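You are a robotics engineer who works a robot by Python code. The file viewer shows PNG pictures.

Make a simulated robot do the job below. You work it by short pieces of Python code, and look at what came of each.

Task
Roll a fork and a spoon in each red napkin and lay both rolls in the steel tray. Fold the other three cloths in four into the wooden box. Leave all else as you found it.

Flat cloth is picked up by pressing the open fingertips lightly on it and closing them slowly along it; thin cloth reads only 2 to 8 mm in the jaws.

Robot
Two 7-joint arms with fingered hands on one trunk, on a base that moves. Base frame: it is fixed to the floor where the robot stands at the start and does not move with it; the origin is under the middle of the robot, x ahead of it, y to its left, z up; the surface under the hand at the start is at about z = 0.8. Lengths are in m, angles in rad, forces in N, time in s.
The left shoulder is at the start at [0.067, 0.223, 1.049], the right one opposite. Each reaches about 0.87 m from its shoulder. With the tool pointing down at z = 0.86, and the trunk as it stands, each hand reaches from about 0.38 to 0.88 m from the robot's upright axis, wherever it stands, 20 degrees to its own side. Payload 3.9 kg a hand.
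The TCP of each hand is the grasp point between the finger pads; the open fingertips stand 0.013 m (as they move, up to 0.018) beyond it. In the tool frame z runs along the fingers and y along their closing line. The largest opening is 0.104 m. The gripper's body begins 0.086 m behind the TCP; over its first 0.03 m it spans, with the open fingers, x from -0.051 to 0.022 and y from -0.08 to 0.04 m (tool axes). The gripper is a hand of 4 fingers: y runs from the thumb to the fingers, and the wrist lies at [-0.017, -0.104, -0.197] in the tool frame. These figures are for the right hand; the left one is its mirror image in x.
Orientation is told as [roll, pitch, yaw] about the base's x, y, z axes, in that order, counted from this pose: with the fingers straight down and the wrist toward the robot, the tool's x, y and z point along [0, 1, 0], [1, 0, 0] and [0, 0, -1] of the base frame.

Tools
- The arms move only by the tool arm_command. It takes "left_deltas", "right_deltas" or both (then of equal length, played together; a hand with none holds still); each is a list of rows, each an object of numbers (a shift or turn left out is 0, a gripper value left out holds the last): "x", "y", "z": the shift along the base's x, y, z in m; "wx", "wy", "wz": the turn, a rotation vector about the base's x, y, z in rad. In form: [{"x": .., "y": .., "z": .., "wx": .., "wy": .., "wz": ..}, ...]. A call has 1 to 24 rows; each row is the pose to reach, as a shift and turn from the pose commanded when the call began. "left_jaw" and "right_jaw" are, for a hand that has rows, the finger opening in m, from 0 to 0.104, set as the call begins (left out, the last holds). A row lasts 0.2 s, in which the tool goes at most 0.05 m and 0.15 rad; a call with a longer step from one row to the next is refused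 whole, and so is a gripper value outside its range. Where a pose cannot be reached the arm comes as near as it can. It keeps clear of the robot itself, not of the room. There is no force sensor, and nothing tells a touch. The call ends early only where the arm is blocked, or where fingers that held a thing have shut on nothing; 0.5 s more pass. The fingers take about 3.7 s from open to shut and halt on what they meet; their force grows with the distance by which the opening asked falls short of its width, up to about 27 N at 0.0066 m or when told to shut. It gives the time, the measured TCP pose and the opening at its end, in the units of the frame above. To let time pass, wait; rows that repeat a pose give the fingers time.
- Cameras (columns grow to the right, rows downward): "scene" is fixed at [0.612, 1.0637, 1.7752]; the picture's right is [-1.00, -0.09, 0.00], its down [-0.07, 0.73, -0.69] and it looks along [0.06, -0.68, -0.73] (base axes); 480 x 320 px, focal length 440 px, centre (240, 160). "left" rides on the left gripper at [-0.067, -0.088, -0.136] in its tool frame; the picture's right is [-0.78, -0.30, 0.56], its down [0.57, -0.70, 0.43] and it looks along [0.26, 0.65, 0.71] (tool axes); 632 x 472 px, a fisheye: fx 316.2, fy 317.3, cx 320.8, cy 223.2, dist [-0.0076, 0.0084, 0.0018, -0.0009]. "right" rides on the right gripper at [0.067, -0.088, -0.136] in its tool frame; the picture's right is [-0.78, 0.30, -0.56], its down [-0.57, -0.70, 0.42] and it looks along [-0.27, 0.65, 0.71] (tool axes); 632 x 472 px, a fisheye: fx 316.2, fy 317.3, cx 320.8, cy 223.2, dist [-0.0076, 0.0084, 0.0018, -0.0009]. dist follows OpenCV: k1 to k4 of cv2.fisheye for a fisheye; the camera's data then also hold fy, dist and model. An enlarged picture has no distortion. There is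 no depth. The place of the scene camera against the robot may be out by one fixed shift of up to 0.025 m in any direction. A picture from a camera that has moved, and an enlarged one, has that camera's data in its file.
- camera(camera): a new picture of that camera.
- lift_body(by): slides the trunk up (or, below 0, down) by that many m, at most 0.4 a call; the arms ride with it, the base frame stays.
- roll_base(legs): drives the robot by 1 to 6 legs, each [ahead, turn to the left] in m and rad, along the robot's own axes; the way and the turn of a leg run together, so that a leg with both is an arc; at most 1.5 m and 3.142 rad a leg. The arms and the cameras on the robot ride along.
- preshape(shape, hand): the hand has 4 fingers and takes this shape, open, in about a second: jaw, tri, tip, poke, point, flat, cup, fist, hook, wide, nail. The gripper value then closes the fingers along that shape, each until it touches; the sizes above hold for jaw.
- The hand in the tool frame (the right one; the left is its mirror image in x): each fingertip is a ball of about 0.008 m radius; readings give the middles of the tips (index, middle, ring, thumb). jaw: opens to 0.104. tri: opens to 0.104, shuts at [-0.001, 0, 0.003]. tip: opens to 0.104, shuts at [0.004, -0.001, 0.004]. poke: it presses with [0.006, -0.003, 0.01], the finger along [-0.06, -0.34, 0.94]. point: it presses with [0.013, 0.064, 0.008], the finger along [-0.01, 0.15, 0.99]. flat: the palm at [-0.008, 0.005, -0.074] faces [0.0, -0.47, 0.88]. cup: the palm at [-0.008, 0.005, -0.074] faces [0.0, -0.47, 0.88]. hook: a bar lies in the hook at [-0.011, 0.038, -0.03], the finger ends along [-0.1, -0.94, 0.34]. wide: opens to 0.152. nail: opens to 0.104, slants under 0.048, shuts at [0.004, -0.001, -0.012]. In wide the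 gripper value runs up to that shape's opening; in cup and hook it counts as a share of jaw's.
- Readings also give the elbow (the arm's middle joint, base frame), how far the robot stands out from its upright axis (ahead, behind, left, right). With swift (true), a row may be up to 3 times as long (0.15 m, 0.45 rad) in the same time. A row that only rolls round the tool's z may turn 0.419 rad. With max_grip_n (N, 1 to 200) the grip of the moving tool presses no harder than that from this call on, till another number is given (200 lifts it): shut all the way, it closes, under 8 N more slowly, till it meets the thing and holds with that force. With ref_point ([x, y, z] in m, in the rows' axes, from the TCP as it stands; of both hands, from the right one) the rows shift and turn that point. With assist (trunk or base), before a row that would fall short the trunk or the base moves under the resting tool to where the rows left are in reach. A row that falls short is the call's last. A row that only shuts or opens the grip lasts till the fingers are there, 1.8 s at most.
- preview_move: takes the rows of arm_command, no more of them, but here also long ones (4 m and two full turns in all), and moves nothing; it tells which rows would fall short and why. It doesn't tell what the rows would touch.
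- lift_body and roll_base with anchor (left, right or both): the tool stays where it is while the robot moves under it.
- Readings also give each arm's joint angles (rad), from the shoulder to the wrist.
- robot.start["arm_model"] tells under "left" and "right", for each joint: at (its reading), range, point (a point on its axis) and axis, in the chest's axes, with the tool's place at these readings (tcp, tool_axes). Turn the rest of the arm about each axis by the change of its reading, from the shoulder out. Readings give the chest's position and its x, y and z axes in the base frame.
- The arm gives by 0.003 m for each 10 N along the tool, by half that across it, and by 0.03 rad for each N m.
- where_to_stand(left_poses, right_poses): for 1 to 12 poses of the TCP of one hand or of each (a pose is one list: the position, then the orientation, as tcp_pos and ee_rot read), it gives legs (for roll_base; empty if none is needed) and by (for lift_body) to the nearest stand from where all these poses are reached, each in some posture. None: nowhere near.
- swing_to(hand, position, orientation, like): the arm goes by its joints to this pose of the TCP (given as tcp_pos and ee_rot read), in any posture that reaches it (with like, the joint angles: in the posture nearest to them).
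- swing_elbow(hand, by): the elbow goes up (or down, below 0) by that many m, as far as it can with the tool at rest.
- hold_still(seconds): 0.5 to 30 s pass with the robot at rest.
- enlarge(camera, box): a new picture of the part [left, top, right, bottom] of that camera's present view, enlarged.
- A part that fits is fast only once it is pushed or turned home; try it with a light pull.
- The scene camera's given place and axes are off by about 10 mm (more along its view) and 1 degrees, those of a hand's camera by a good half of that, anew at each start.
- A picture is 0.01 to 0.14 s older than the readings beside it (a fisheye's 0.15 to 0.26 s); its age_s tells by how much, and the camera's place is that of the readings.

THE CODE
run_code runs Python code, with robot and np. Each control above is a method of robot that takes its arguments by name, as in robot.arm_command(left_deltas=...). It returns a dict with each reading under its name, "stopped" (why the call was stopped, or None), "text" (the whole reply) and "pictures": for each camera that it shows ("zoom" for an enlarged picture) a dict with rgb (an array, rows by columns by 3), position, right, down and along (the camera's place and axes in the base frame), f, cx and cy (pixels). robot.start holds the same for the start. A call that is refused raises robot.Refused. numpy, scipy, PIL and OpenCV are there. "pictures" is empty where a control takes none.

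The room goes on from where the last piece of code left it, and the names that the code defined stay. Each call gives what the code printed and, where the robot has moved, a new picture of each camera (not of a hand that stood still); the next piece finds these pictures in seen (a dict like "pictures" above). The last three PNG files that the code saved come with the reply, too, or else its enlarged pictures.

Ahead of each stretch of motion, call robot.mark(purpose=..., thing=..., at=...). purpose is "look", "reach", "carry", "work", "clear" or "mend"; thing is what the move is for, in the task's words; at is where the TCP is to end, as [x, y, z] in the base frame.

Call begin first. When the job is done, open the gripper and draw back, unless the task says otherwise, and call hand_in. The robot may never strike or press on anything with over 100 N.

Request:
begin()

```text
The code runs in /workdir/runs/start0.
time: 0.0
left_tcp_pos: [0.4178, 0.4385, 0.9429]
left_ee_rot: [-0.005, 0.009, 0.0]
left_finger_gap: 0.1036
left_shape: jaw
left_fingertips: [[-0.0122, 0.0588, 0.0035], [0.0111, 0.0602, 0.0039], [0.0351, 0.0602, 0.0001], [0.0002, -0.06, 0.0013]]
left_joint angles: [-0.129, 0.951, 0.684, 2.347, 1.164, -1.742, 0.3]
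left_elbow: [0.0618, 0.4699, 0.8951]
right_tcp_pos: [0.6189, -0.05, 1.0143]
right_ee_rot: [-0.005, 0.004, -0.002]
right_finger_gap: 0.1036
right_shape: jaw
right_fingertips: [[0.0118, 0.0593, 0.0032], [-0.0109, 0.0594, 0.0047], [-0.0353, 0.0592, 0.0006], [0.0002, -0.0596, 0.0008]]
right_joint angles: [1.557, 0.897, -0.983, 1.485, -1.951, 1.515, -2.262]
right_elbow: [0.3439, -0.3489, 1.1229]
trunk travel left (down, up): [-0.502, 0.438]
robot x, y, heading: [0.0001, 0.0027, 0.0]
stands out: [0.7, 0.24, 0.54, 0.42]
chest position: [0.0003, -0.0, 1.0486]
chest axes: [[1.0, 0.0, -0.0002], [0.0, 1.0, -0.0001], [0.0002, 0.0001, 1.0]]
at 0 s; pictures: scene, right, left
```

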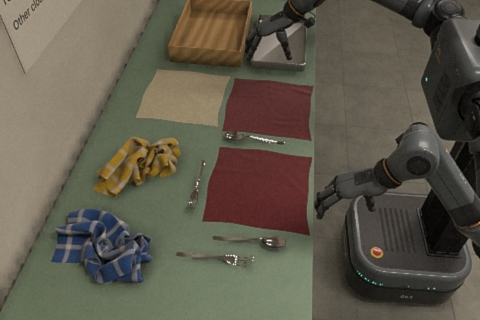

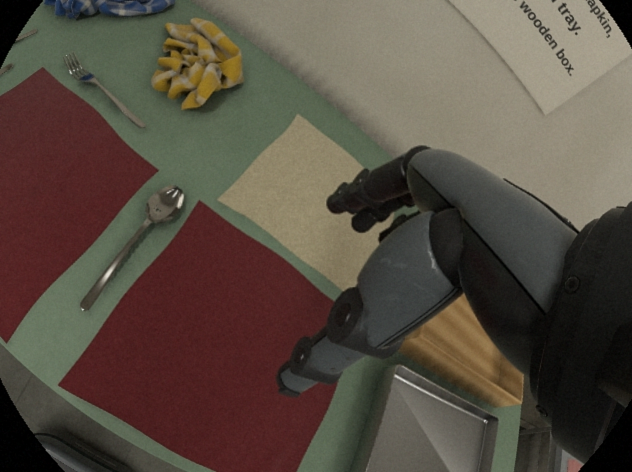

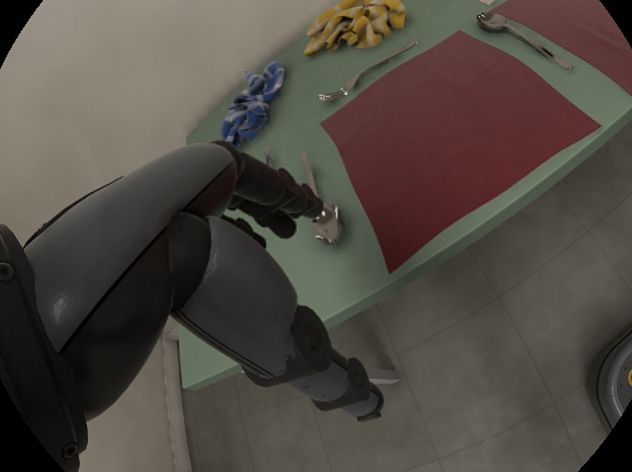

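```python
import numpy as np, cv2
from PIL import Image
print(robot.start.keys())
for k,v in robot.start['pictures'].items():
    print(k,{a:(b if a!='rgb' else b.shape) for a,b in v.items()})
print(robot.start['arm_model'])
print(robot.start['text'])
a=robot.enlarge(camera='scene',box=[0,0,160,107])
b=robot.enlarge(camera='scene',box=[120,0,340,147])
c=robot.enlarge(camera='scene',box=[30,110,330,310])
print({x:(y if x!='rgb' else y.shape) for x,y in c['pictures']['zoom'].items()})
```

```text
dict_keys(['stopped', 'text', 'time', 'left_tcp_pos', 'left_ee_rot', 'left_finger_gap', 'left_shape', 'left_fingertips', 'left_joint angles', 'left_elbow', 'right_tcp_pos', 'right_ee_rot', 'right_finger_gap', 'right_shape', 'right_fingertips', 'right_joint angles', 'right_elbow', 'trunk travel left (down, up)', 'robot x, y, heading', 'stands out', 'chest position', 'chest axes', 'pictures', 'arm_model'])
scene {'position': array([0.612 , 1.0637, 1.7752]), 'right': array([-0.9959, -0.0905,  0.    ]), 'down': array([-0.066 ,  0.7255, -0.6851]), 'along': array([ 0.062 , -0.6823, -0.7285]), 'f': 439.6, 'cx': 240.0, 'cy': 160.0, 'age_s': 0.087, 'rgb': (320, 480, 3)}
right {'position': array([0.5314, 0.0172, 1.1497]), 'right': array([ 0.2973, -0.7732,  0.5602]), 'down': array([-0.7037, -0.574 , -0.4187]), 'along': array([ 0.6453, -0.2697, -0.7147]), 'f': 316.2, 'cx': 320.8, 'cy': 223.2, 'fy': 317.3, 'dist': array([-0.0076,  0.0084,  0.0018, -0.0009]), 'model': 'fisheye', 'age_s': 0.213, 'rgb': (472, 632, 3)}
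left {'position': array([0.3313, 0.3721, 1.0797]), 'right': array([-0.3001, -0.7793, -0.5502]), 'down': array([-0.7058,  0.5693, -0.4215]), 'along': array([ 0.6416,  0.2618, -0.7209]), 'f': 316.2, 'cx': 320.8, 'cy': 223.2, 'fy': 317.3, 'dist': array([-0.0076,  0.0084,  0.0018, -0.0009]), 'model': 'fisheye', 'age_s': 0.203, 'rgb': (472, 632, 3)}
{'left': {'at': [-0.13003, 0.95173, 0.6833, 2.34834, 1.16483, -1.74114, 0.30002], 'range': [[-1.15192, 2.96706], [-0.40143, 2.56563], [-2.56563, 2.56563], [0.03491, 2.51327], [-2.86234, 2.86234], [-2.00713, 2.00713], [-3.00197, 3.00197]], 'point': [[0.0698, 0.1534, 0.0001], [0.0672, 0.2229, 0.0003], [0.0582, 0.2934, -0.0495], [0.0618, 0.4697, -0.1533], [0.1482, 0.4639, -0.0806], [0.3147, 0.4563, 0.0917], [0.3475, 0.456, 0.0476]], 'axis': [[0.0, -0.9553, -0.2956], [0.9916, 0.0383, -0.1237], [0.103, -0.8125, 0.5739], [0.5652, -0.4269, -0.7059], [-0.6556, 0.287, -0.6985], [-0.2369, -0.9564, -0.1706], [-0.5954, 0.0042, 0.8034]], 'slides': [False, False, False, False, False, False, False], 'tcp': [0.4176, 0.4384, -0.1055], 'tool_axes': [[-0.0005, 1.0, -0.0057], [1.0, 0.0005, -0.008], [-0.008, -0.0057, -1.0]]}, 'right': {'at': [1.55701, 0.89727, -0.98262, 1.48493, -1.95163, 1.51512, -2.26212], 'range': [[-1.15192, 2.96706], [-0.40143, 2.56563], [-2.56563, 2.56563], [0.03491, 2.51327], [-2.86234, 2.86234], [-2.00713, 2.00713], [-3.00197, 3.00197]], 'point': [[0.0698, -0.1537, 0.0001], [0.0904, -0.2172, 0.0194], [0.1621, -0.2641, 0.0329], [0.3436, -0.3491, 0.0739], [0.4263, -0.2833, 0.114], [0.5147, -0.0657, 0.1625], [0.5476, -0.066, 0.1185]], 'axis': [[0.0, -0.9554, 0.2954], [-0.0137, -0.2954, -0.9553], [0.8268, -0.5406, 0.1553], [-0.3007, -0.1914, 0.9343], [0.5445, 0.7699, 0.3329], [-0.6152, 0.6363, -0.4654], [0.5996, -0.0057, -0.8003]],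 'slides': [False, False, False, False, False, False, False], 'tcp': [0.6186, -0.0502, -0.0344], 'tool_axes': [[0.0022, 1.0, -0.0055], [1.0, -0.0023, -0.0028], [-0.0028, -0.0055, -1.0]]}}
time: 0.0
left_tcp_pos: [0.4178, 0.4385, 0.9429]
left_ee_rot: [-0.005, 0.009, 0.0]
left_finger_gap: 0.1036
left_shape: jaw
left_fingertips: [[-0.0122, 0.0588, 0.0035], [0.0111, 0.0602, 0.0039], [0.0351, 0.0602, 0.0001], [0.0002, -0.06, 0.0013]]
left_joint angles: [-0.129, 0.951, 0.684, 2.347, 1.164, -1.742, 0.3]
left_elbow: [0.0618, 0.4699, 0.8951]
right_tcp_pos: [0.6189, -0.05, 1.0143]
right_ee_rot: [-0.005, 0.004, -0.002]
right_finger_gap: 0.1036
right_shape: jaw
right_fingertips: [[0.0118, 0.0593, 0.0032], [-0.0109, 0.0594, 0.0047], [-0.0353, 0.0592, 0.0006], [0.0002, -0.0596, 0.0008]]
right_joint angles: [1.557, 0.897, -0.983, 1.485, -1.951, 1.515, -2.262]
right_elbow: [0.3439, -0.3489, 1.1229]
trunk travel left (down, up): [-0.502, 0.438]
robot x, y, heading: [0.0001, 0.0027, 0.0]
stands out: [0.7, 0.24, 0.54, 0.42]
chest position: [0.0003, -0.0, 1.0486]
chest axes: [[1.0, 0.0, -0.0002], [0.0, 1.0, -0.0001], [0.0002, 0.0001, 1.0]]
{'position': array([0.612 , 1.0637, 1.7752]), 'right': array([-0.9959, -0.0905,  0.    ]), 'down': array([-0.066 ,  0.7255, -0.6851]), 'along': array([ 0.062 , -0.6823, -0.7285]), 'f': 703.4, 'cx': 336.0, 'cy': 80.0, 'age_s': 0.087, 'rgb': (320, 480, 3)}
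at 0 s; pictures: 002_zoom.png, 003_zoom.png, 004_zoom.png
```

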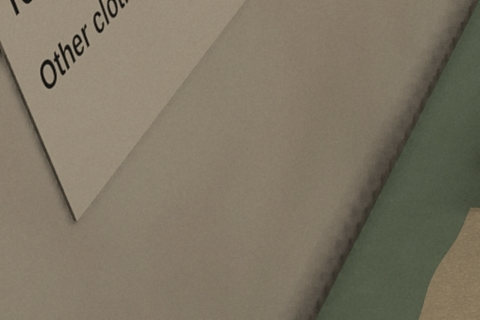

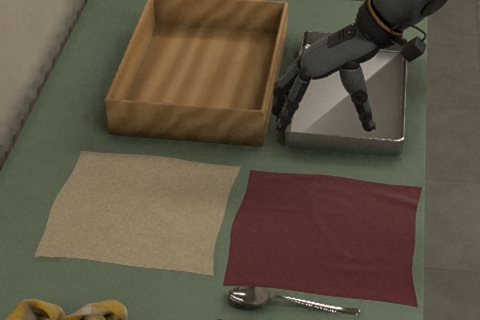

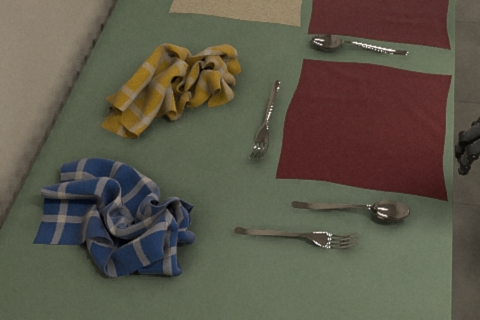

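```python
def ray(p,u,v):
    if p.get('model')=='fisheye':
        K=np.array([[p['f'],0,p['cx']],[0,p['fy'],p['cy']],[0,0,1.]])
        x,y=cv2.fisheye.undistortPoints(np.array([[[u,v]]],float),K,np.array(p['dist'],float))[0,0]
    else:
        x=(u-p['cx'])/p['f']; y=(v-p['cy'])/p.get('fy',p['f'])
    d=x*np.array(p['right'])+y*np.array(p['down'])+np.array(p['along'])
    return np.array(p['position']),d/np.linalg.norm(d)
def onz(p,u,v,z):
    o,d=ray(p,u,v); return o+d*(z-o[2])/d[2]
def proj(p,P):
    P=np.asarray(P,float); q=P-np.array(p['position'])
    X=q@np.array(p['right']);Y=q@np.array(p['down']);Z=q@np.array(p['along'])
    if p.get('model')=='fisheye':
        r=np.hypot(X,Y)+1e-12; th=np.arctan2(r,Z); k=p['dist']
        td=th*(1+k[0]*th**2+k[1]*th**4+k[2]*th**6+k[3]*th**8)
        u=p['f']*td*X/r+p['cx']; v=p['fy']*td*Y/r+p['cy']
        bad=th>1.5
    else:
        u=p['f']*X/Z+p['cx']; v=p.get('fy',p['f'])*Y/Z+p['cy']; bad=Z<=0
    u=np.where(bad,-1e4,u); v=np.where(bad,-1e4,v)
    return np.stack([u,v],-1)
def tri(obs):
    A=np.zeros((3,3));b=np.zeros(3);R=[]
    for p,u,v in obs:
        o,d=ray(p,u,v);M=np.eye(3)-np.outer(d,d);A+=M;b+=M@o;R.append((o,M))
    X=np.linalg.solve(A,b)
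    return X,[round(float(np.linalg.norm(M@(X-o))),4) for o,M in R]
def ortho(p,xr,yr,z,res=0.001,grid=0.05,gain=1.4):
    # picture: up = +x, left = +y
    xs=np.arange(xr[1],xr[0],-res); ys=np.arange(yr[1],yr[0],-res)
    X,Y=np.meshgrid(xs,ys,indexing='ij')
    uv=proj(p,np.stack([X,Y,np.full_like(X,z)],-1)).astype(np.float32)
    im=cv2.remap(np.ascontiguousarray(p['rgb']).astype(np.uint8),uv[...,0]-0.0,uv[...,1]-0.0,cv2.INTER_CUBIC)
    im=np.clip(im.astype(float)*gain,0,255).astype(np.uint8)
    if grid:
        ov=im.copy()
        for x in np.arange(np.ceil(xr[0]/grid)*grid,xr[1],grid):
            r=int(round((xr[1]-x)/res)); cv2.line(ov,(0,r),(im.shape[1],r),(255,255,255),1)
        for y in np.arange(np.ceil(yr[0]/grid)*grid,yr[1],grid):
            c=int(round((yr[1]-y)/res)); cv2.line(ov,(c,0),(c,im.shape[0]),(255,255,255),1)
        im=cv2.addWeighted(ov,0.25,im,0.75,0)
        for x in np.arange(np.ceil(xr[0]/grid)*grid,xr[1],grid):
            r=int(round((xr[1]-x)/res)); cv2.putText(im,'%.2f'%x,(0,r-2),0,0.38,(255,255,0),1)
        for y in np.arange(np.ceil(yr[0]/grid)*grid,yr[1],grid):
            c=int(round((yr[1]-y)/res)); cv2.putText(im,'%.2f'%y,(c-14,10),0,0.38,(0,255,255),1)
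    return im
def save(im,name): Image.fromarray(im).save(name)
P0=robot.start['pictures']
z=robot.enlarge(camera='right',box=[430,0,632,150])
save(ortho(P0['scene'],(0.35,1.2),(-0.5,0.75),0.8,res=0.00125),'o_scene.png')
save(ortho(P0['right'],(0.35,1.2),(-0.5,0.75),0.8,res=0.00125),'o_right.png')
save(z['pictures']['zoom']['rgb'],'sign.png')
```

```text
at 0 s; pictures: o_scene.png, o_right.png, sign.png
```

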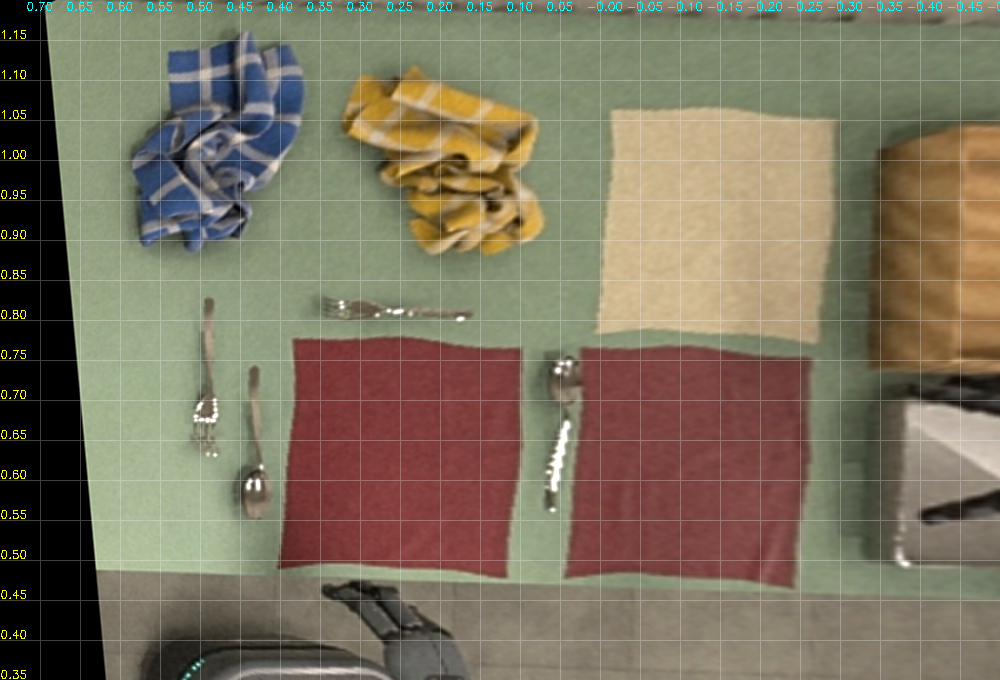

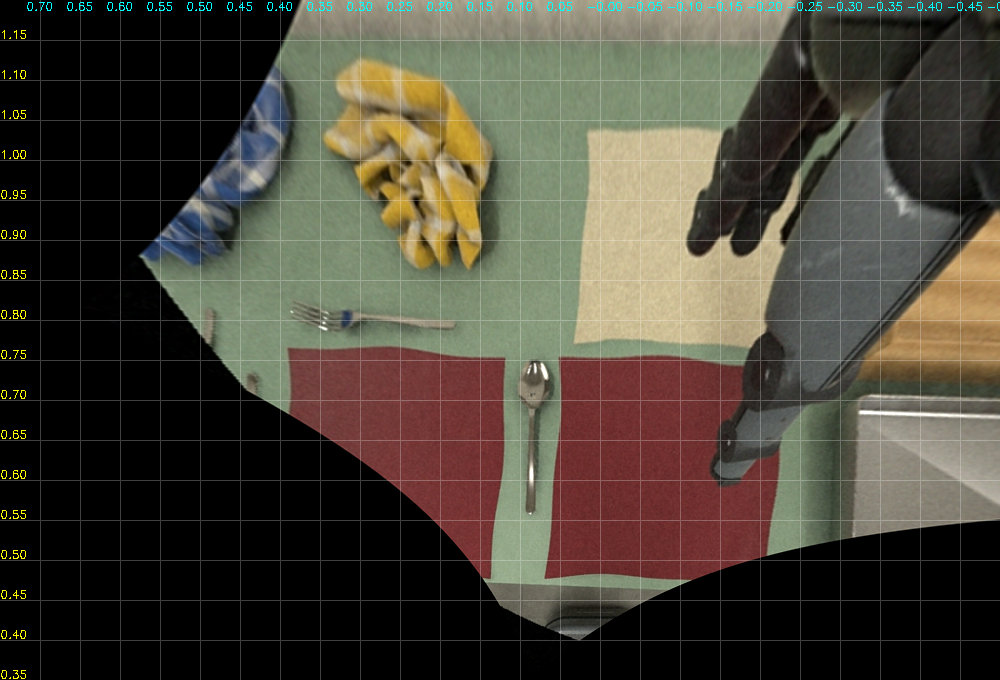

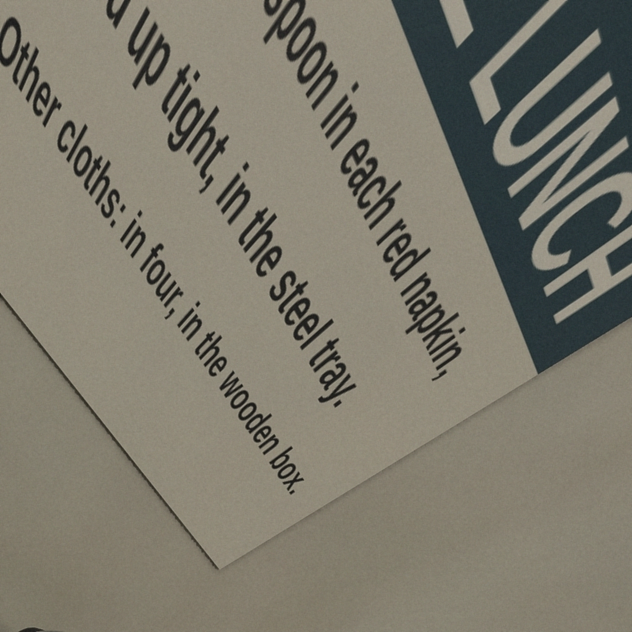

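```python
save(ortho(P0['left'],(0.35,1.2),(-0.3,0.95),0.8,res=0.00125),'o_left.png')
def up(p,box,s=3,name='crop.png',gain=1.3):
    l,t,r,b=box
    im=cv2.resize(np.ascontiguousarray(p['rgb'][t:b,l:r]),None,fx=s,fy=s,interpolation=cv2.INTER_CUBIC)
    im=np.clip(im*gain,0,255).astype(np.uint8)
    save(im,name)
up(P0['left'],(280,0,632,300),3,'l.png')
up(P0['right'],(0,0,352,400),3,'r.png')
```

```text
at 0 s; pictures: o_left.png, l.png, r.png
```

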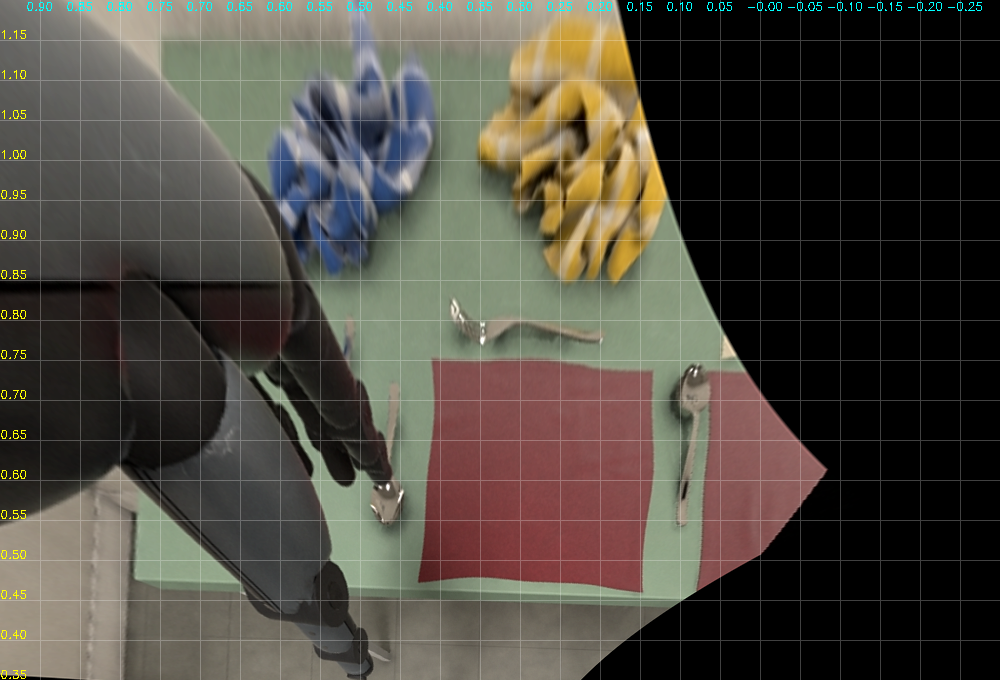

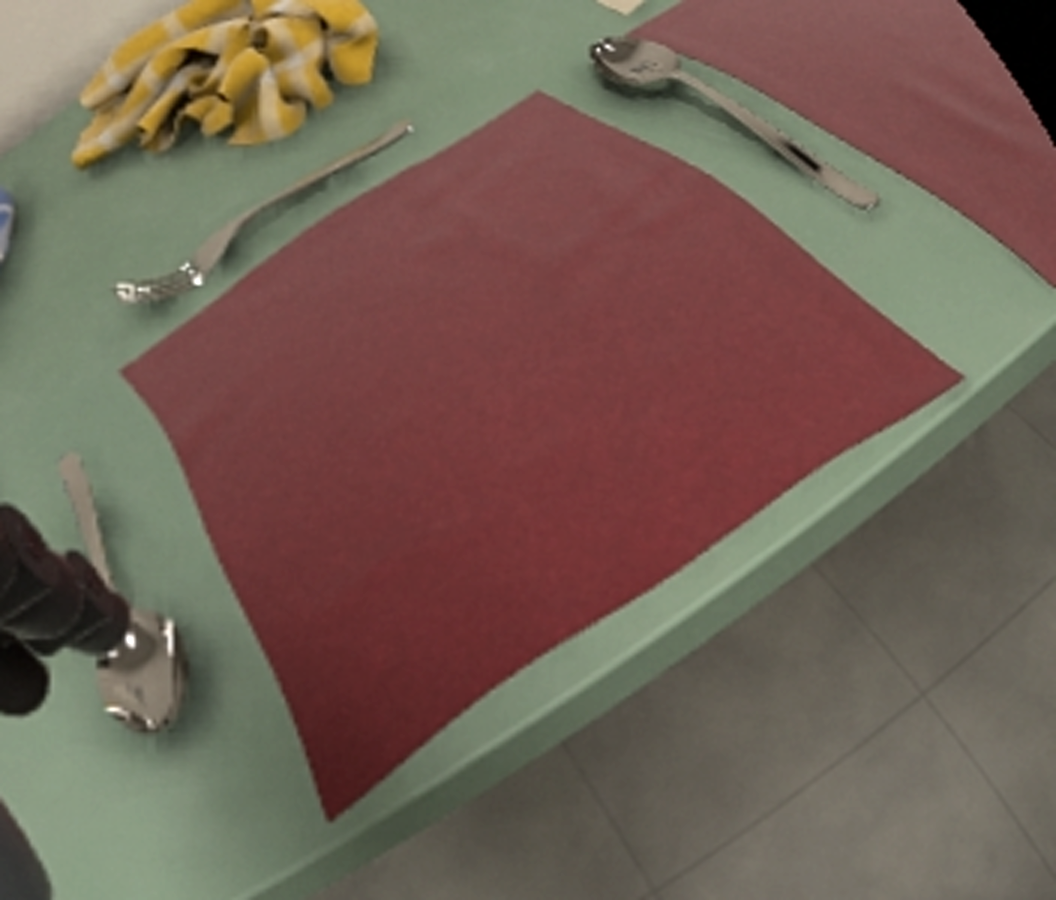

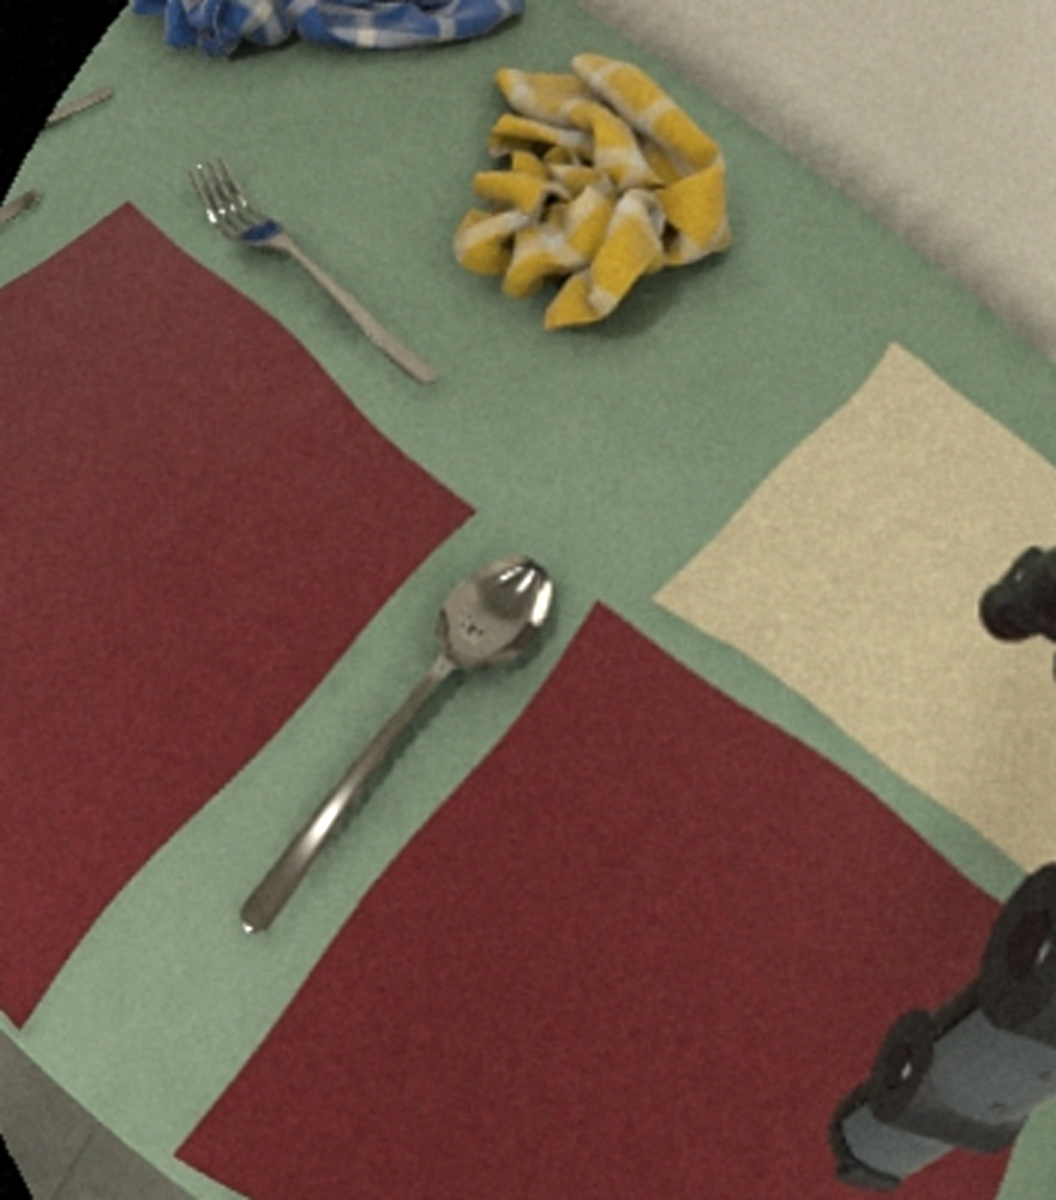

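```python
def c2(x,y,ox,oy,s): return ((x+0.5)/s-0.5+ox,(y+0.5)/s-0.5+oy)
L=P0['left'];R=P0['right'];S=P0['scene']
obs={
'A_fl':[(L,*c2(121,371,280,0,3)),(R,*c2(128,202,0,0,3)),(S,*c2(277,179,30,110,1.6))],
'A_fr':[(L,*c2(539,91,280,0,3)),(R,*c2(475,512,0,0,3)),(S,*c2(302,60,30,110,1.6))],
'A_nr':[(L,*c2(965,377,280,0,3)),(R,*c2(20,1029,0,0,3)),(S,*c2(450,73,30,110,1.6))],
'be_nl':[(L,*c2(628,15,280,0,3)),(R,*c2(652,599,0,0,3)),(S,*c2(301,27,30,110,1.6))],
}
np.set_printoptions(precision=4,suppress=True,linewidth=160)
for k,o in obs.items():
    print(k,tri(o[:2]),tri(o))
z1=robot.enlarge(camera='scene',box=[160,0,330,113])
z2=robot.enlarge(camera='scene',box=[40,195,170,290])
z3=robot.enlarge(camera='scene',box=[80,120,200,205])
```

```text
A_fl (array([0.7791, 0.412 , 0.78  ]), [0.0008, 0.0008]) (array([0.7688, 0.3987, 0.7961]), [0.0141, 0.0034, 0.0132])
A_fr (array([0.7597, 0.1223, 0.7851]), [0.002, 0.002]) (array([0.7594, 0.1171, 0.7951]), [0.0115, 0.0052, 0.0156])
A_nr (array([0.4707, 0.1392, 0.7872]), [0.0054, 0.0054]) (array([0.4741, 0.133 , 0.8015]), [0.0161, 0.0052, 0.0158])
be_nl (array([0.7771, 0.0318, 0.7861]), [0.0035, 0.0035]) (array([0.7742, 0.0281, 0.798 ]), [0.0127, 0.0052, 0.0161])
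at 0 s; pictures: 006_zoom.png, 007_zoom.png, 008_zoom.png
```

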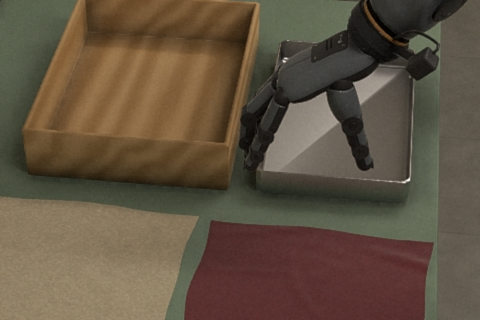

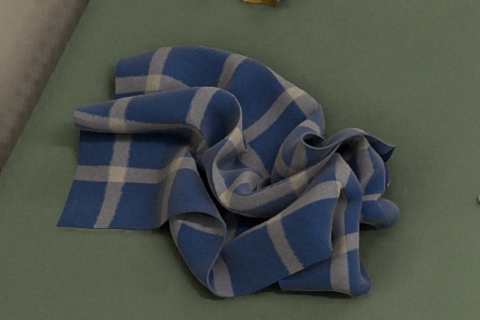

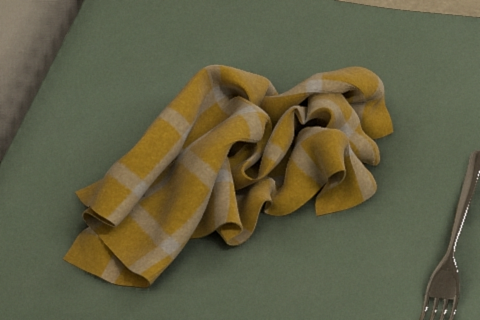

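```python
from scipy.spatial.transform import Rotation as Rot, Slerp
from scipy.optimize import least_squares
R0=np.array([[0,1,0],[1,0,0],[0,0,-1.]]).T
def RR(e): return Rot.from_euler('xyz',e).as_matrix()@R0
def EE(Rm): return Rot.from_matrix(Rm@R0.T).as_euler('xyz')
def ori(yaw=0,tilt=0,side=0):
    # degrees. tilt>0: fingers point forward (wrist back, thumb low); side: about the hand's closing line
    return (Rot.from_euler('z',yaw,degrees=True)*Rot.from_euler('y',-tilt,degrees=True)*Rot.from_euler('x',side,degrees=True)).as_matrix()@R0
AM=robot.start['arm_model']
def fk(h,q,full=False):
    m=AM[h]; Rm=np.eye(3); t=np.zeros(3); pts=[]
    for i in range(7):
        a=np.array(m['axis'][i]);a=a/np.linalg.norm(a);p=np.array(m['point'][i])
        pts.append(Rm@p+t)
        Ri=Rot.from_rotvec(a*(q[i]-m['at'][i])).as_matrix()
        t=t+Rm@(p-Ri@p); Rm=Rm@Ri
    P=Rm@np.array(m['tcp'])+t; T=Rm@np.array(m['tool_axes']).T
    return (P,T,pts) if full else (P,T)
def ik(h,P,T,base=(0,0,0),cz=1.0486,q0=None,w=0.002):
    Rb=Rot.from_euler('z',base[2]).as_matrix()
    Pc=Rb.T@(np.array(P)-np.array([base[0],base[1],cz])); Tc=Rb.T@T
    lo,hi=np.array(AM[h]['range']).T
    q0=np.clip(np.array(AM[h]['at'] if q0 is None else q0),lo+0.031,hi-0.031)
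    def f(q):
        p,t=fk(h,q); return np.r_[p-Pc,0.2*Rot.from_matrix(t@Tc.T).as_rotvec(),w*(q-q0)]
    r=least_squares(f,q0,bounds=(lo+0.03,hi-0.03),max_nfev=60)
    return r.x,float(np.linalg.norm(r.fun[:6]))
for h in ('left','right'):
    P,T,pts=fk(h,robot.start[h+'_joint angles'],True)
    print(h,P+[0,0,1.0486],EE(T),[round(np.linalg.norm(pts[i]-pts[1]),3) for i in range(7)])
def rows_to(P0_,R0_,P,Rm):
    d=np.array(P)-P0_; w=Rot.from_matrix(Rm@R0_.T).as_rotvec()
    return dict(x=float(d[0]),y=float(d[1]),z=float(d[2]),wx=float(w[0]),wy=float(w[1]),wz=float(w[2]))
CMD={h:(np.array(robot.start[h+'_tcp_pos']),RR(robot.start[h+'_ee_rot'])) for h in ('left','right')}
def prev(h,*poses):
    r=robot.preview_move(**{h+'_deltas':[rows_to(*CMD[h],P,Rm) for P,Rm in poses]})
    return r['text']
print(prev('right',([0.65,0.09,0.9],ori(90)),([0.65,0.09,0.8],ori(90))))
print(prev('left',([0.64,0.46,0.9],ori(-90)),([0.64,0.46,0.8],ori(-90))))
print(prev('left',([0.72,0.51,0.9],ori(-90)),([0.72,0.51,0.8],ori(-90))))
print(prev('right',([0.79,0.28,0.9],ori(0)),([0.79,0.28,0.8],ori(0))))
print(prev('left',([0.79,0.28,0.9],ori(0)),([0.79,0.28,0.8],ori(0))))
```

```text
left [0.4177 0.439  0.9433] [-0.0063  0.0076  0.0023] [np.float64(0.07), np.float64(0.0), np.float64(0.087), np.float64(0.291), np.float64(0.267), np.float64(0.353), np.float64(0.368)]
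right [ 0.6184 -0.05    1.014 ] [-0.0053  0.0035 -0.0018] [np.float64(0.069), np.float64(0.0), np.float64(0.087), np.float64(0.291), np.float64(0.355), np.float64(0.473), np.float64(0.492)]
right hand would fall short: row 1, 2 (row 1: joint 7 at its end (1 is at the shoulder); short by 0.102 m and 0.873 rad; another posture of the arm reaches the last pose; with assist the robot looks for a place from which the rows are in reach)
right fingertips at the last pose, as now bent (base frame): [[0.638, 0.149, 0.797], [0.661, 0.15, 0.796], [0.685, 0.149, 0.8], [0.65, 0.03, 0.799]]
left hand would fall short: row 1, 2 (row 1: the arm is stretched; short by 0.016 m and 0.105 rad; no clear posture reaches the last pose from here; it does with the base 0.1 m ahead and 0.0 to the left; it does with the tool turned by [0.367, -0.367, 0.0] rad about the base axes; with assist the robot looks for a place from which the rows are in reach)
left fingertips at the last pose, as now bent (base frame): [[0.628, 0.401, 0.797], [0.651, 0.4, 0.796], [0.675, 0.4, 0.8], [0.64, 0.52, 0.799]]
left hand would fall short: row 1, 2 (row 1: the arm is stretched; short by 0.085 m and 0.419 rad; no clear posture reaches the last pose from here; it does with the base 0.3 m ahead and 0.0 to the left; with assist the robot looks for a place from which the rows are in reach)
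left fingertips at the last pose, as now bent (base frame): [[0.708, 0.451, 0.797], [0.731, 0.45, 0.796], [0.755, 0.45, 0.8], [0.72, 0.57, 0.799]]
right hand would fall short: row 1, 2 (row 1: the arm is stretched; short by 0.158 m and 0.0 rad; no clear posture reaches the last pose from here; it does with the base 0.3 m ahead and 0.0 to the left; with assist the robot looks for a place from which the rows are in reach)
right fingertips at the last pose, as now bent (base frame): [[0.849, 0.292, 0.797], [0.85, 0.269, 0.796], [0.849, 0.245, 0.8], [0.73, 0.28, 0.799]]
every row is in reach
left fingertips at the last pose, as now bent (base frame): [[0.849, 0.268, 0.797], [0.85, 0.291, 0.796], [0.85, 0.315, 0.8], [0.73, 0.28, 0.799]]
at 0 s; pictures: scene
```

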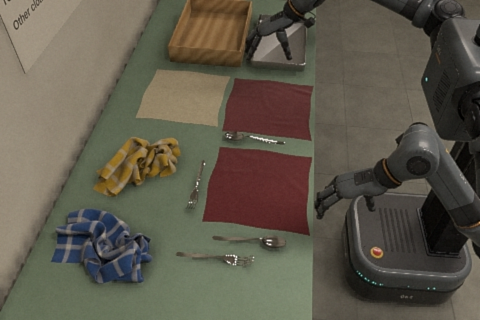

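```python
# faster FK/IK
def rv2m(a,t):
    x,y,z=a;c=np.cos(t);s=np.sin(t);C=1-c
    return np.array([[c+x*x*C,x*y*C-z*s,x*z*C+y*s],[y*x*C+z*s,c+y*y*C,y*z*C-x*s],[z*x*C-y*s,z*y*C+x*s,c+z*z*C]])
AX={h:np.array(AM[h]['axis'])/np.linalg.norm(AM[h]['axis'],axis=1)[:,None] for h in AM}
PT={h:np.array(AM[h]['point']) for h in AM}
def fkj(h,q):
    m=AM[h];Rm=np.eye(3);t=np.zeros(3);pts=[];axs=[]
    for i in range(7):
        p=PT[h][i];pts.append(Rm@p+t);axs.append(Rm@AX[h][i])
        Ri=rv2m(AX[h][i],q[i]-m['at'][i]);t=t+Rm@(p-Ri@p);Rm=Rm@Ri
    P=Rm@np.array(m['tcp'])+t;T=Rm@np.array(m['tool_axes']).T
    pts=np.array(pts);axs=np.array(axs)
    J=np.vstack([np.cross(axs,P-pts).T,axs.T])
    return P,T,J,pts
def ik(h,P,T,base=(0,0,0),cz=1.0486,q0=None,it=80):
    Rb=rv2m((0,0,1),base[2]);Pc=Rb.T@(np.array(P)-np.array([base[0],base[1],cz]));Tc=Rb.T@T
    lo,hi=np.array(AM[h]['range']).T;mid=(lo+hi)/2;hw=(hi-lo)/2
    q=np.clip(np.array(AM[h]['at'] if q0 is None else q0,float),lo+.03,hi-.03)
    W=np.array([1,1,1,.25,.25,.25])
    for k in range(it):
        p,t,J,pts=fkj(h,q);e=np.r_[Pc-p,Rot.from_matrix(Tc@t.T).as_rotvec()]*W;J=J*W[:,None]
        Ji=J.T@np.linalg.inv(J@J.T+1e-4*np.eye(6))
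        g=-((q-mid)/hw)**5*0.15*(k<it-15)
        dq=Ji@e+(np.eye(7)-Ji@J)@g
        n=np.abs(dq).max()
        if n>0.25:dq*=0.25/n
        q=np.clip(q+dq,lo+.03,hi-.03)
    p,t,J,pts=fkj(h,q);e=np.r_[Pc-p,Rot.from_matrix(Tc@t.T).as_rotvec()]*W
    return q,float(np.linalg.norm(e)),float(np.min(np.minimum(q-lo,hi-q))),Rb@pts[3]+[base[0],base[1],cz]
qL=np.array(robot.start['left_joint angles']);qR0=np.array(robot.start['right_joint angles'])
for sg in ([1,1,-1,1,-1,1,-1],[1,1,1,1,1,1,1],[1,1,-1,1,-1,-1,-1],[1,1,1,1,1,-1,1]):
    print(sg,fk('right',qL*sg)[0],EE(fk('right',qL*sg)[1]))
q=qL.copy();
for e in (0.035,0.2,0.4,0.6):
    q[3]=e; pts=fkj('left',q)[3];print(e,np.linalg.norm(pts[5]-pts[1]))
```

```text
[1, 1, -1, 1, -1, 1, -1] [ 0.3887 -0.3557 -0.1254] [-1.8952  0.126   0.0837]
[1, 1, 1, 1, 1, 1, 1] [ 0.4176 -0.4392 -0.1053] [ 0.0064  0.0076 -0.0024]
[1, 1, -1, 1, -1, -1, -1] [ 0.0856 -0.0469 -0.2031] [-1.5789  0.2914 -2.6438]
[1, 1, 1, 1, 1, -1, 1] [ 0.1432 -0.4463  0.2344] [-2.7161  0.2383 -2.6081]
0.035 0.6348203527253337
0.2 0.6409238255121157
0.4 0.6425365341999503
0.6 0.6377960789267826
at 0 s; pictures: none, as the robot has not moved
```

```python
qN=np.array([0.6,0.8,0.2,1.7,1.2,-1.4,0.4])
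tests=[('left','sp2 -90',[0.63,0.46,0.80],ori(-90)),('left','fk2 -90',[0.70,0.51,0.80],ori(-90)),
('left','sp2 +90',[0.63,0.46,0.80],ori(90)),('left','fk2 +90',[0.70,0.51,0.80],ori(90)),
('left','A',[0.66,0.27,0.8],ori(0)),('left','fk1',[0.79,0.29,0.8],ori(0)),('right','fk1',[0.79,0.29,0.8],ori(0)),
('right','sp1+90',[0.67,0.09,0.8],ori(90)),('right','sp1-90',[0.67,0.09,0.8],ori(-90)),('left','sp1-90',[0.67,0.09,0.8],ori(-90)),
('right','B',[0.66,-0.08,0.8],ori(0)),('left','B',[0.66,-0.08,0.8],ori(0)),
('left','Afar',[0.76,0.37,0.8],ori(0)),('right','Afar',[0.76,0.17,0.8],ori(0)),
('left','Anear',[0.48,0.37,0.8],ori(0)),('right','Anear',[0.48,0.17,0.8],ori(0)),
('left','Aflap',[0.63,0.37,0.82],ori(0,40)),('right','Aflap',[0.63,0.17,0.82],ori(0,40)),
('left','Bfar',[0.75,0.02,0.8],ori(0)),('right','Bfar',[0.75,-0.18,0.8],ori(0)),
('left','Bnear',[0.48,0.02,0.8],ori(0)),('right','Bnear',[0.48,-0.18,0.8],ori(0)),
('left','Bflap',[0.63,0.02,0.82],ori(0,40)),('right','Bflap',[0.63,-0.18,0.82],ori(0,40)),
('right','Aback',[0.66,0.27,0.81],ori(0,-40)),('left','Aback',[0.66,0.27,0.81],ori(0,-40)),('right','Bback',[0.66,-0.08,0.81],ori(0,-40)),
('right','tray',[0.6,-0.48,0.81],ori(0))]
stands=[((0.10,0.02,0.2),1.05),((0.15,0.03,0.3),1.05),((0.15,0.03,0.3),1.15),((0.15,0.03,0.1),1.15)]
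for h,n,P,T in tests:
    s='%5s %7s '%(h,n)
    for b,cz in stands:
        q,e,m,el=ik(h,P,T,b,cz,qN)
        s+=' | e%.3f m%.2f j4 %.1f elz %.2f'%(e,m,q[3],el[2])
    print(s)
```

```text
left sp2 -90  | e0.000 m0.36 j4 1.1 elz 1.01 | e0.000 m0.41 j4 1.3 elz 1.00 | e0.000 m0.47 j4 1.2 elz 1.05 | e0.000 m0.50 j4 1.4 elz 1.05
 left fk2 -90  | e0.034 m0.21 j4 0.3 elz 1.05 | e0.008 m0.20 j4 0.5 elz 1.02 | e0.024 m0.34 j4 0.5 elz 1.08 | e0.000 m0.33 j4 0.6 elz 1.07
 left sp2 +90  | e0.000 m0.09 j4 1.7 elz 0.98 | e0.000 m0.17 j4 1.9 elz 1.03 | e0.000 m0.18 j4 1.5 elz 0.90 | e0.000 m0.16 j4 1.7 elz 0.88
 left fk2 +90  | e0.000 m0.16 j4 1.2 elz 0.91 | e0.000 m0.08 j4 1.4 elz 0.90 | e0.000 m0.30 j4 1.2 elz 0.95 | e0.000 m0.24 j4 1.4 elz 0.92
 left       A  | e0.000 m0.51 j4 2.0 elz 0.92 | e0.000 m0.40 j4 2.1 elz 0.92 | e0.000 m0.57 j4 1.9 elz 0.94 | e0.000 m0.42 j4 2.1 elz 0.94
 left     fk1  | e0.000 m0.82 j4 1.4 elz 0.93 | e0.000 m0.79 j4 1.5 elz 0.93 | e0.000 m0.84 j4 1.4 elz 0.98 | e0.000 m0.87 j4 1.6 elz 0.96
right     fk1  | e0.000 m0.27 j4 0.4 elz 1.03 | e0.000 m0.53 j4 1.2 elz 0.97 | e0.000 m0.49 j4 1.0 elz 1.02 | e0.000 m0.09 j4 0.4 elz 1.08
right  sp1+90  | e0.000 m0.74 j4 1.8 elz 0.94 | e0.000 m0.43 j4 2.1 elz 0.93 | e0.000 m0.56 j4 2.0 elz 0.97 | e0.000 m0.74 j4 1.8 elz 0.98
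right  sp1-90  | e0.115 m0.03 j4 1.0 elz 0.90 | e0.148 m0.03 j4 1.3 elz 0.85 | e0.071 m0.03 j4 1.2 elz 0.92 | e0.068 m0.03 j4 1.0 elz 0.95
 left  sp1-90  | e0.000 m0.69 j4 1.5 elz 0.96 | e0.000 m0.73 j4 1.6 elz 0.96 | e0.000 m0.78 j4 1.5 elz 1.01 | e0.000 m0.79 j4 1.7 elz 0.99
right       B  | e0.000 m0.23 j4 2.3 elz 0.93 | e0.010 m0.03 j4 2.5 elz 0.90 | e0.000 m0.22 j4 2.3 elz 0.92 | e0.000 m0.34 j4 2.2 elz 0.91
 left       B  | e0.000 m0.57 j4 1.5 elz 0.99 | e0.000 m0.49 j4 1.6 elz 1.01 | e0.000 m0.36 j4 1.4 elz 1.01 | e0.000 m0.49 j4 1.6 elz 0.96
 left    Afar  | e0.000 m0.83 j4 1.5 elz 0.93 | e0.000 m0.80 j4 1.6 elz 0.92 | e0.000 m0.94 j4 1.5 elz 0.97 | e0.000 m0.84 j4 1.7 elz 0.96
right    Afar  | e0.000 m0.53 j4 1.4 elz 0.95 | e0.000 m0.40 j4 1.8 elz 0.94 | e0.000 m0.51 j4 1.6 elz 0.95 | e0.000 m0.60 j4 1.3 elz 0.98
 left   Anear  | e0.018 m0.03 j4 2.5 elz 0.90 | e0.066 m0.03 j4 2.5 elz 0.86 | e0.000 m0.08 j4 2.4 elz 0.94 | e0.020 m0.03 j4 2.5 elz 0.94
right   Anear  | e0.000 m0.25 j4 2.3 elz 1.05 | e0.000 m0.07 j4 2.4 elz 1.07 | e0.000 m0.32 j4 2.0 elz 0.87 | e0.000 m0.30 j4 1.9 elz 0.87
 left   Aflap  | e0.000 m0.34 j4 2.2 elz 0.79 | e0.000 m0.25 j4 2.3 elz 0.79 | e0.000 m0.47 j4 2.0 elz 0.88 | e0.000 m0.36 j4 2.2 elz 0.89
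right   Aflap  | e0.000 m0.45 j4 1.7 elz 0.78 | e0.000 m0.45 j4 1.9 elz 0.76 | e0.000 m0.51 j4 1.7 elz 0.86 | e0.000 m0.44 j4 1.6 elz 0.87
 left    Bfar  | e0.000 m0.66 j4 1.4 elz 0.96 | e0.000 m0.61 j4 1.5 elz 0.97 | e0.000 m0.50 j4 1.3 elz 1.00 | e0.000 m0.67 j4 1.5 elz 0.97
right    Bfar  | e0.000 m0.53 j4 2.0 elz 0.93 | e0.000 m0.29 j4 2.2 elz 0.94 | e0.000 m0.45 j4 2.1 elz 0.95 | e0.000 m0.58 j4 1.9 elz 0.95
 left   Bnear  | e0.000 m0.15 j4 2.3 elz 0.89 | e0.003 m0.03 j4 2.3 elz 0.81 | e0.000 m0.43 j4 2.1 elz 0.86 | e0.000 m0.35 j4 2.2 elz 0.86
right   Bnear  | e0.150 m0.03 j4 2.5 elz 0.79 | e0.260 m0.03 j4 2.5 elz 0.90 | e0.101 m0.03 j4 2.5 elz 1.05 | e0.095 m0.03 j4 2.5 elz 0.98
 left   Bflap  | e0.000 m0.57 j4 1.9 elz 0.78 | e0.000 m0.52 j4 1.9 elz 0.77 | e0.000 m0.52 j4 1.7 elz 0.86 | e0.000 m0.61 j4 1.8 elz 0.86
right   Bflap  | e0.000 m0.12 j4 2.4 elz 0.81 | e0.024 m0.03 j4 2.5 elz 0.87 | e0.000 m0.27 j4 2.2 elz 0.93 | e0.000 m0.34 j4 2.2 elz 0.91
right   Aback  | e0.000 m0.37 j4 0.6 elz 1.05 | e0.000 m0.52 j4 1.3 elz 1.06 | e0.000 m0.56 j4 1.2 elz 1.08 | e0.000 m0.27 j4 0.7 elz 1.10
 left   Aback  | e0.000 m0.50 j4 1.4 elz 1.06 | e0.000 m0.53 j4 1.5 elz 1.07 | e0.000 m0.57 j4 1.4 elz 1.10 | e0.000 m0.58 j4 1.7 elz 1.10
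right   Bback  | e0.000 m0.52 j4 1.8 elz 1.07 | e0.000 m0.39 j4 2.1 elz 1.07 | e0.000 m0.49 j4 2.0 elz 1.10 | e0.000 m0.59 j4 1.9 elz 1.10
right    tray  | e0.000 m0.48 j4 2.0 elz 0.89 | e0.000 m0.37 j4 2.1 elz 0.86 | e0.000 m0.48 j4 2.0 elz 0.92 | e0.000 m0.51 j4 2.0 elz 0.94
at 0 s; pictures: none, as the robot has not moved
```

```python
LOG=[]
ST=dict(robot.start)
def upd(r):
    for k,v in r.items():
        if k not in('pictures',): ST[k]=v
    return r
def meas(h): return np.array(ST[h+'_tcp_pos']),RR(ST[h+'_ee_rot'])
def resync(*hs):
    for h in hs or ('left','right'): CMD[h]=meas(h)
def snap(*cams,tag=''):
    out={}
    for c in cams or ('left','right','scene'):
        r=robot.camera(camera=c); p=r['pictures'][c]; p['cam']=c; p['tag']=tag
        if c!='scene':
            p['tcp']=meas(c); p['tips']=np.array(ST[c+'_fingertips']); p['shape']=ST[c+'_shape']
        p['base']=ST['robot x, y, heading']; p['id']=len(LOG)
        LOG.append(p); out[c]=p
    return out
def state(*hs):
    print('t',ST['time'],'stopped',ST.get('stopped'),'base',ST['robot x, y, heading'],'chest z',ST['chest position'][2])
    for h in hs or ('left','right'):
        print(h,'pos',ST[h+'_tcp_pos'],'err',np.round(meas(h)[0]-CMD[h][0],4),'rot',ST[h+'_ee_rot'],'gap',ST[h+'_finger_gap'],'q',ST[h+'_joint angles'],'elb',ST[h+'_elbow'])
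        print('   tips',ST[h+'_fingertips'])
snap(tag='start')
robot.mark(purpose='reach',thing='spoons',at=[0.66,0.09,0.9])
r=upd(robot.lift_body(by=0.10)); resync(); snap('left','right',tag='lifted'); state()
r=upd(robot.roll_base(legs=[[0.125,0.3]])); resync(); snap(tag='stand1'); state()
```

```text
t 1.8 stopped None base [0.0001, 0.0027, 0.0] chest z 1.1485
left pos [0.4185, 0.4388, 1.0419] err [0. 0. 0.] rot [-0.005, 0.009, 0.0] gap 0.1036 q [-0.131, 0.951, 0.682, 2.347, 1.162, -1.74, 0.298] elb [0.0619, 0.4691, 0.9951]
   tips [[-0.0122, 0.0588, 0.0035], [0.0111, 0.0602, 0.0039], [0.0351, 0.0602, 0.0001], [0.0002, -0.06, 0.0013]]
right pos [0.6198, -0.0502, 1.1132] err [0. 0. 0.] rot [-0.005, 0.004, -0.004] gap 0.1036 q [1.553, 0.895, -0.981, 1.485, -1.955, 1.515, -2.262] elb [0.344, -0.349, 1.222]
   tips [[0.0118, 0.0593, 0.0032], [-0.0109, 0.0594, 0.0047], [-0.0347, 0.0601, 0.0008], [0.0002, -0.0596, 0.0008]]
t 3.8 stopped None base [0.1259, 0.0146, 0.293] chest z 1.1488
left pos [0.3946, 0.5593, 1.0431] err [0. 0. 0.] rot [-0.005, 0.009, 0.298] gap 0.1036 q [-0.129, 0.951, 0.682, 2.347, 1.164, -1.74, 0.3] elb [0.045, 0.4851, 0.995]
   tips [[-0.0122, 0.0588, 0.0035], [0.0111, 0.0602, 0.0039], [0.0351, 0.0602, 0.0001], [0.0002, -0.06, 0.0013]]
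right pos [0.7295, 0.1509, 1.1142] err [0. 0. 0.] rot [-0.005, 0.003, 0.295] gap 0.1036 q [1.555, 0.897, -0.981, 1.485, -1.953, 1.517, -2.262] elb [0.555, -0.2151, 1.222]
   tips [[0.0118, 0.0593, 0.0032], [-0.0109, 0.0594, 0.0047], [-0.0347, 0.0601, 0.0008], [0.0002, -0.0596, 0.0008]]
at 4 s; pictures: scene, right, left
```

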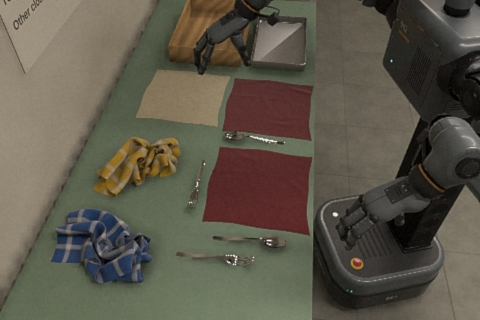

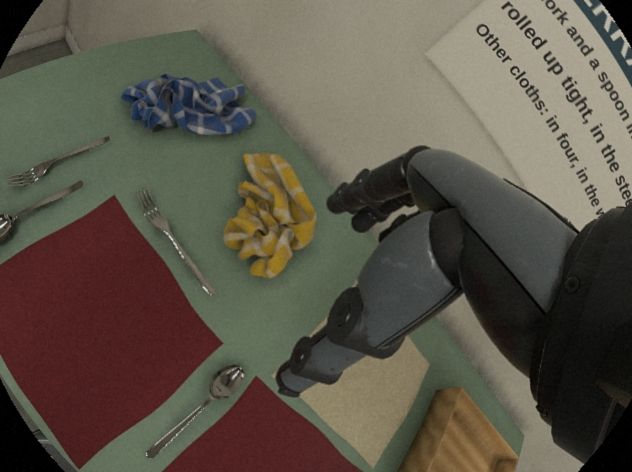

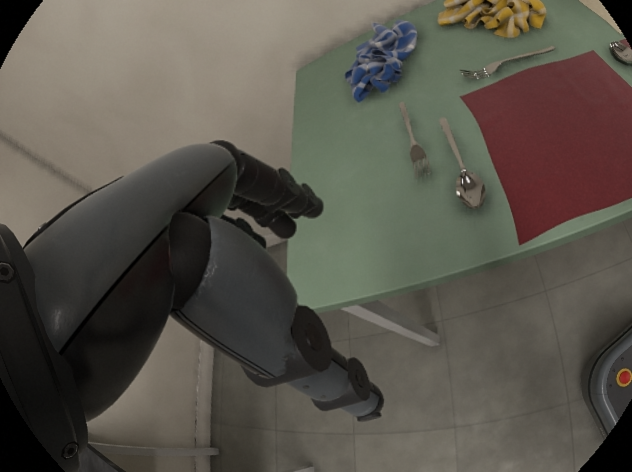

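```python
from scipy import ndimage as ndi
COR={'A_fl':(0.77,0.405,(-1,-1)),'A_fr':(0.755,0.122,(-1,1)),'A_nr':(0.47,0.14,(1,1)),'A_nl':(0.478,0.42,(1,-1)),
'B_fl':(0.755,0.053,(-1,-1)),'B_fr':(0.745,-0.23,(-1,1)),'B_nr':(0.465,-0.215,(1,1)),'B_nl':(0.472,0.07,(1,-1)),
'C_nl':(0.775,0.031,(1,-1)),'C_fl':(1.05,0.015,(-1,-1)),'C_fr':(1.04,-0.265,(-1,1)),'C_nr':(0.76,-0.245,(1,1))}
def patch(p,cx,cy,z,half=0.05,res=0.0005):
    g=np.arange(-half,half,res);X,Y=np.meshgrid(cx+g,cy+g,indexing='ij')
    uv=proj(p,np.stack([X,Y,np.full_like(X,z)],-1)).astype(np.float32)
    im=cv2.remap(np.ascontiguousarray(p['rgb']).astype(np.float32),uv[...,0],uv[...,1],cv2.INTER_LINEAR)
    return im,g
def corner(p,name,z=0.79,guess=None):
    cx,cy,dr=COR[name]
    if guess is not None: cx,cy=guess
    im,g=patch(p,cx,cy,z);res=g[1]-g[0]
    im=cv2.GaussianBlur(im,(0,0),1.5)
    s=im.sum(-1)+1e-6; idx=(im[...,0]-im[...,1])/s
    n=len(g);i0=int(n/2+dr[0]*0.035/res);j0=int(n/2+dr[1]*0.035/res)
    ins=im[i0-4:i0+4,j0-4:j0+4].reshape(-1,3).mean(0)
    if ins.sum()<60 or (ins[0]-ins[1])/ins.sum()<(0.1 if name[0]!='C' else 0.015): return None
    gm=(idx<-0.04)&(s>120)
    if gm.sum()<500: return None
    out=np.median(im[gm],0)
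    d=im[...,0]-im[...,1]; th=((ins[0]-ins[1])+(out[0]-out[1]))/2
    m=(d>th)&(s>0.55*ins.sum())
    if name[0]=='C': m&=s>0.8*ins.sum()
    m=ndi.binary_opening(m,iterations=1)
    lab,_=ndi.label(m)
    if lab[i0,j0]==0: return None
    m=lab==lab[i0,j0]
    e=m&~ndi.binary_erosion(m,border_value=1)
    near=ndi.binary_dilation(gm,iterations=6)
    I,J=np.nonzero(e); sc=-dr[0]*I-dr[1]*J;k=np.argmax(sc);ci,cj=I[k],J[k]
    if not near[ci,cj] or min(ci,cj,n-ci,n-cj)<8: return None
    pts=np.stack([I-ci,J-cj],1)*res; rr=np.hypot(*pts.T)
    lines=[]
    for ax in (0,1):
        sel=(rr>0.005)&(rr<0.03)&(np.abs(pts[:,ax])>np.abs(pts[:,1-ax]))
        if sel.sum()<25 or near[I[sel],J[sel]].mean()<0.9: return None
        c=pts[sel].mean(0);U,Sv,V=np.linalg.svd(pts[sel]-c)
        if Sv[1]/np.sqrt(sel.sum())>0.0007 or abs(V[0][ax])<0.93: return None
        lines.append((V[1],V[1]@c))
    x=np.linalg.solve(np.array([l[0] for l in lines]),[l[1] for l in lines])
    P=np.array([cx+g[ci]+x[0]-dr[0]*res/2,cy+g[cj]+x[1]-dr[1]*res/2,z])
    return proj(p,P),P
OBS=[]
def addobs(p,names=None,z=0.79):
    s=''
    for n in names or COR:
        gs=None
        if p['cam']=='scene': gs=(COR[n][0]+0.003,COR[n][1]-0.028)
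        c=corner(p,n,z,gs)
        if c is not None: OBS.append((p['id'],n,c[0])); s+=' %s(%.3f,%.3f)'%(n,c[1][0],c[1][1])
    print(p['id'],p['cam'],p['tag'],s)
for p in LOG: addobs(p)
def tipsover(p,name,box,s=4):
    P,T=p['tcp'];l,t,r,b=box
    im=cv2.resize(np.ascontiguousarray(p['rgb'][t:b,l:r]),None,fx=s,fy=s,interpolation=cv2.INTER_CUBIC)
    im=np.clip(im*1.5,0,255).astype(np.uint8)
    for tp in p['tips']:
        c=P+T@tp;d=c-p['position'];d/=np.linalg.norm(d);a=np.cross(d,[0,0,1]);a/=np.linalg.norm(a);bb=np.cross(d,a)
        th=np.linspace(0,2*np.pi,40);uv=proj(p,c+0.008*(np.outer(np.cos(th),a)+np.outer(np.sin(th),bb)))
        cv2.polylines(im,[np.round((uv-[l,t]+0.5)*s-0.5).astype(np.int32)],True,(0,255,0),1)
    if name: save(im,name)
    return im
save(np.hstack([tipsover(LOG[5],None,(240,160,400,440),3),tipsover(LOG[6],None,(255,160,415,440),3)]),'tips.png')
```

```text
0 left start 
1 right start 
2 scene start 
3 left lifted 
4 right lifted 
5 left stand1 
6 right stand1 
7 scene stand1
at 4 s; pictures: tips.png
```

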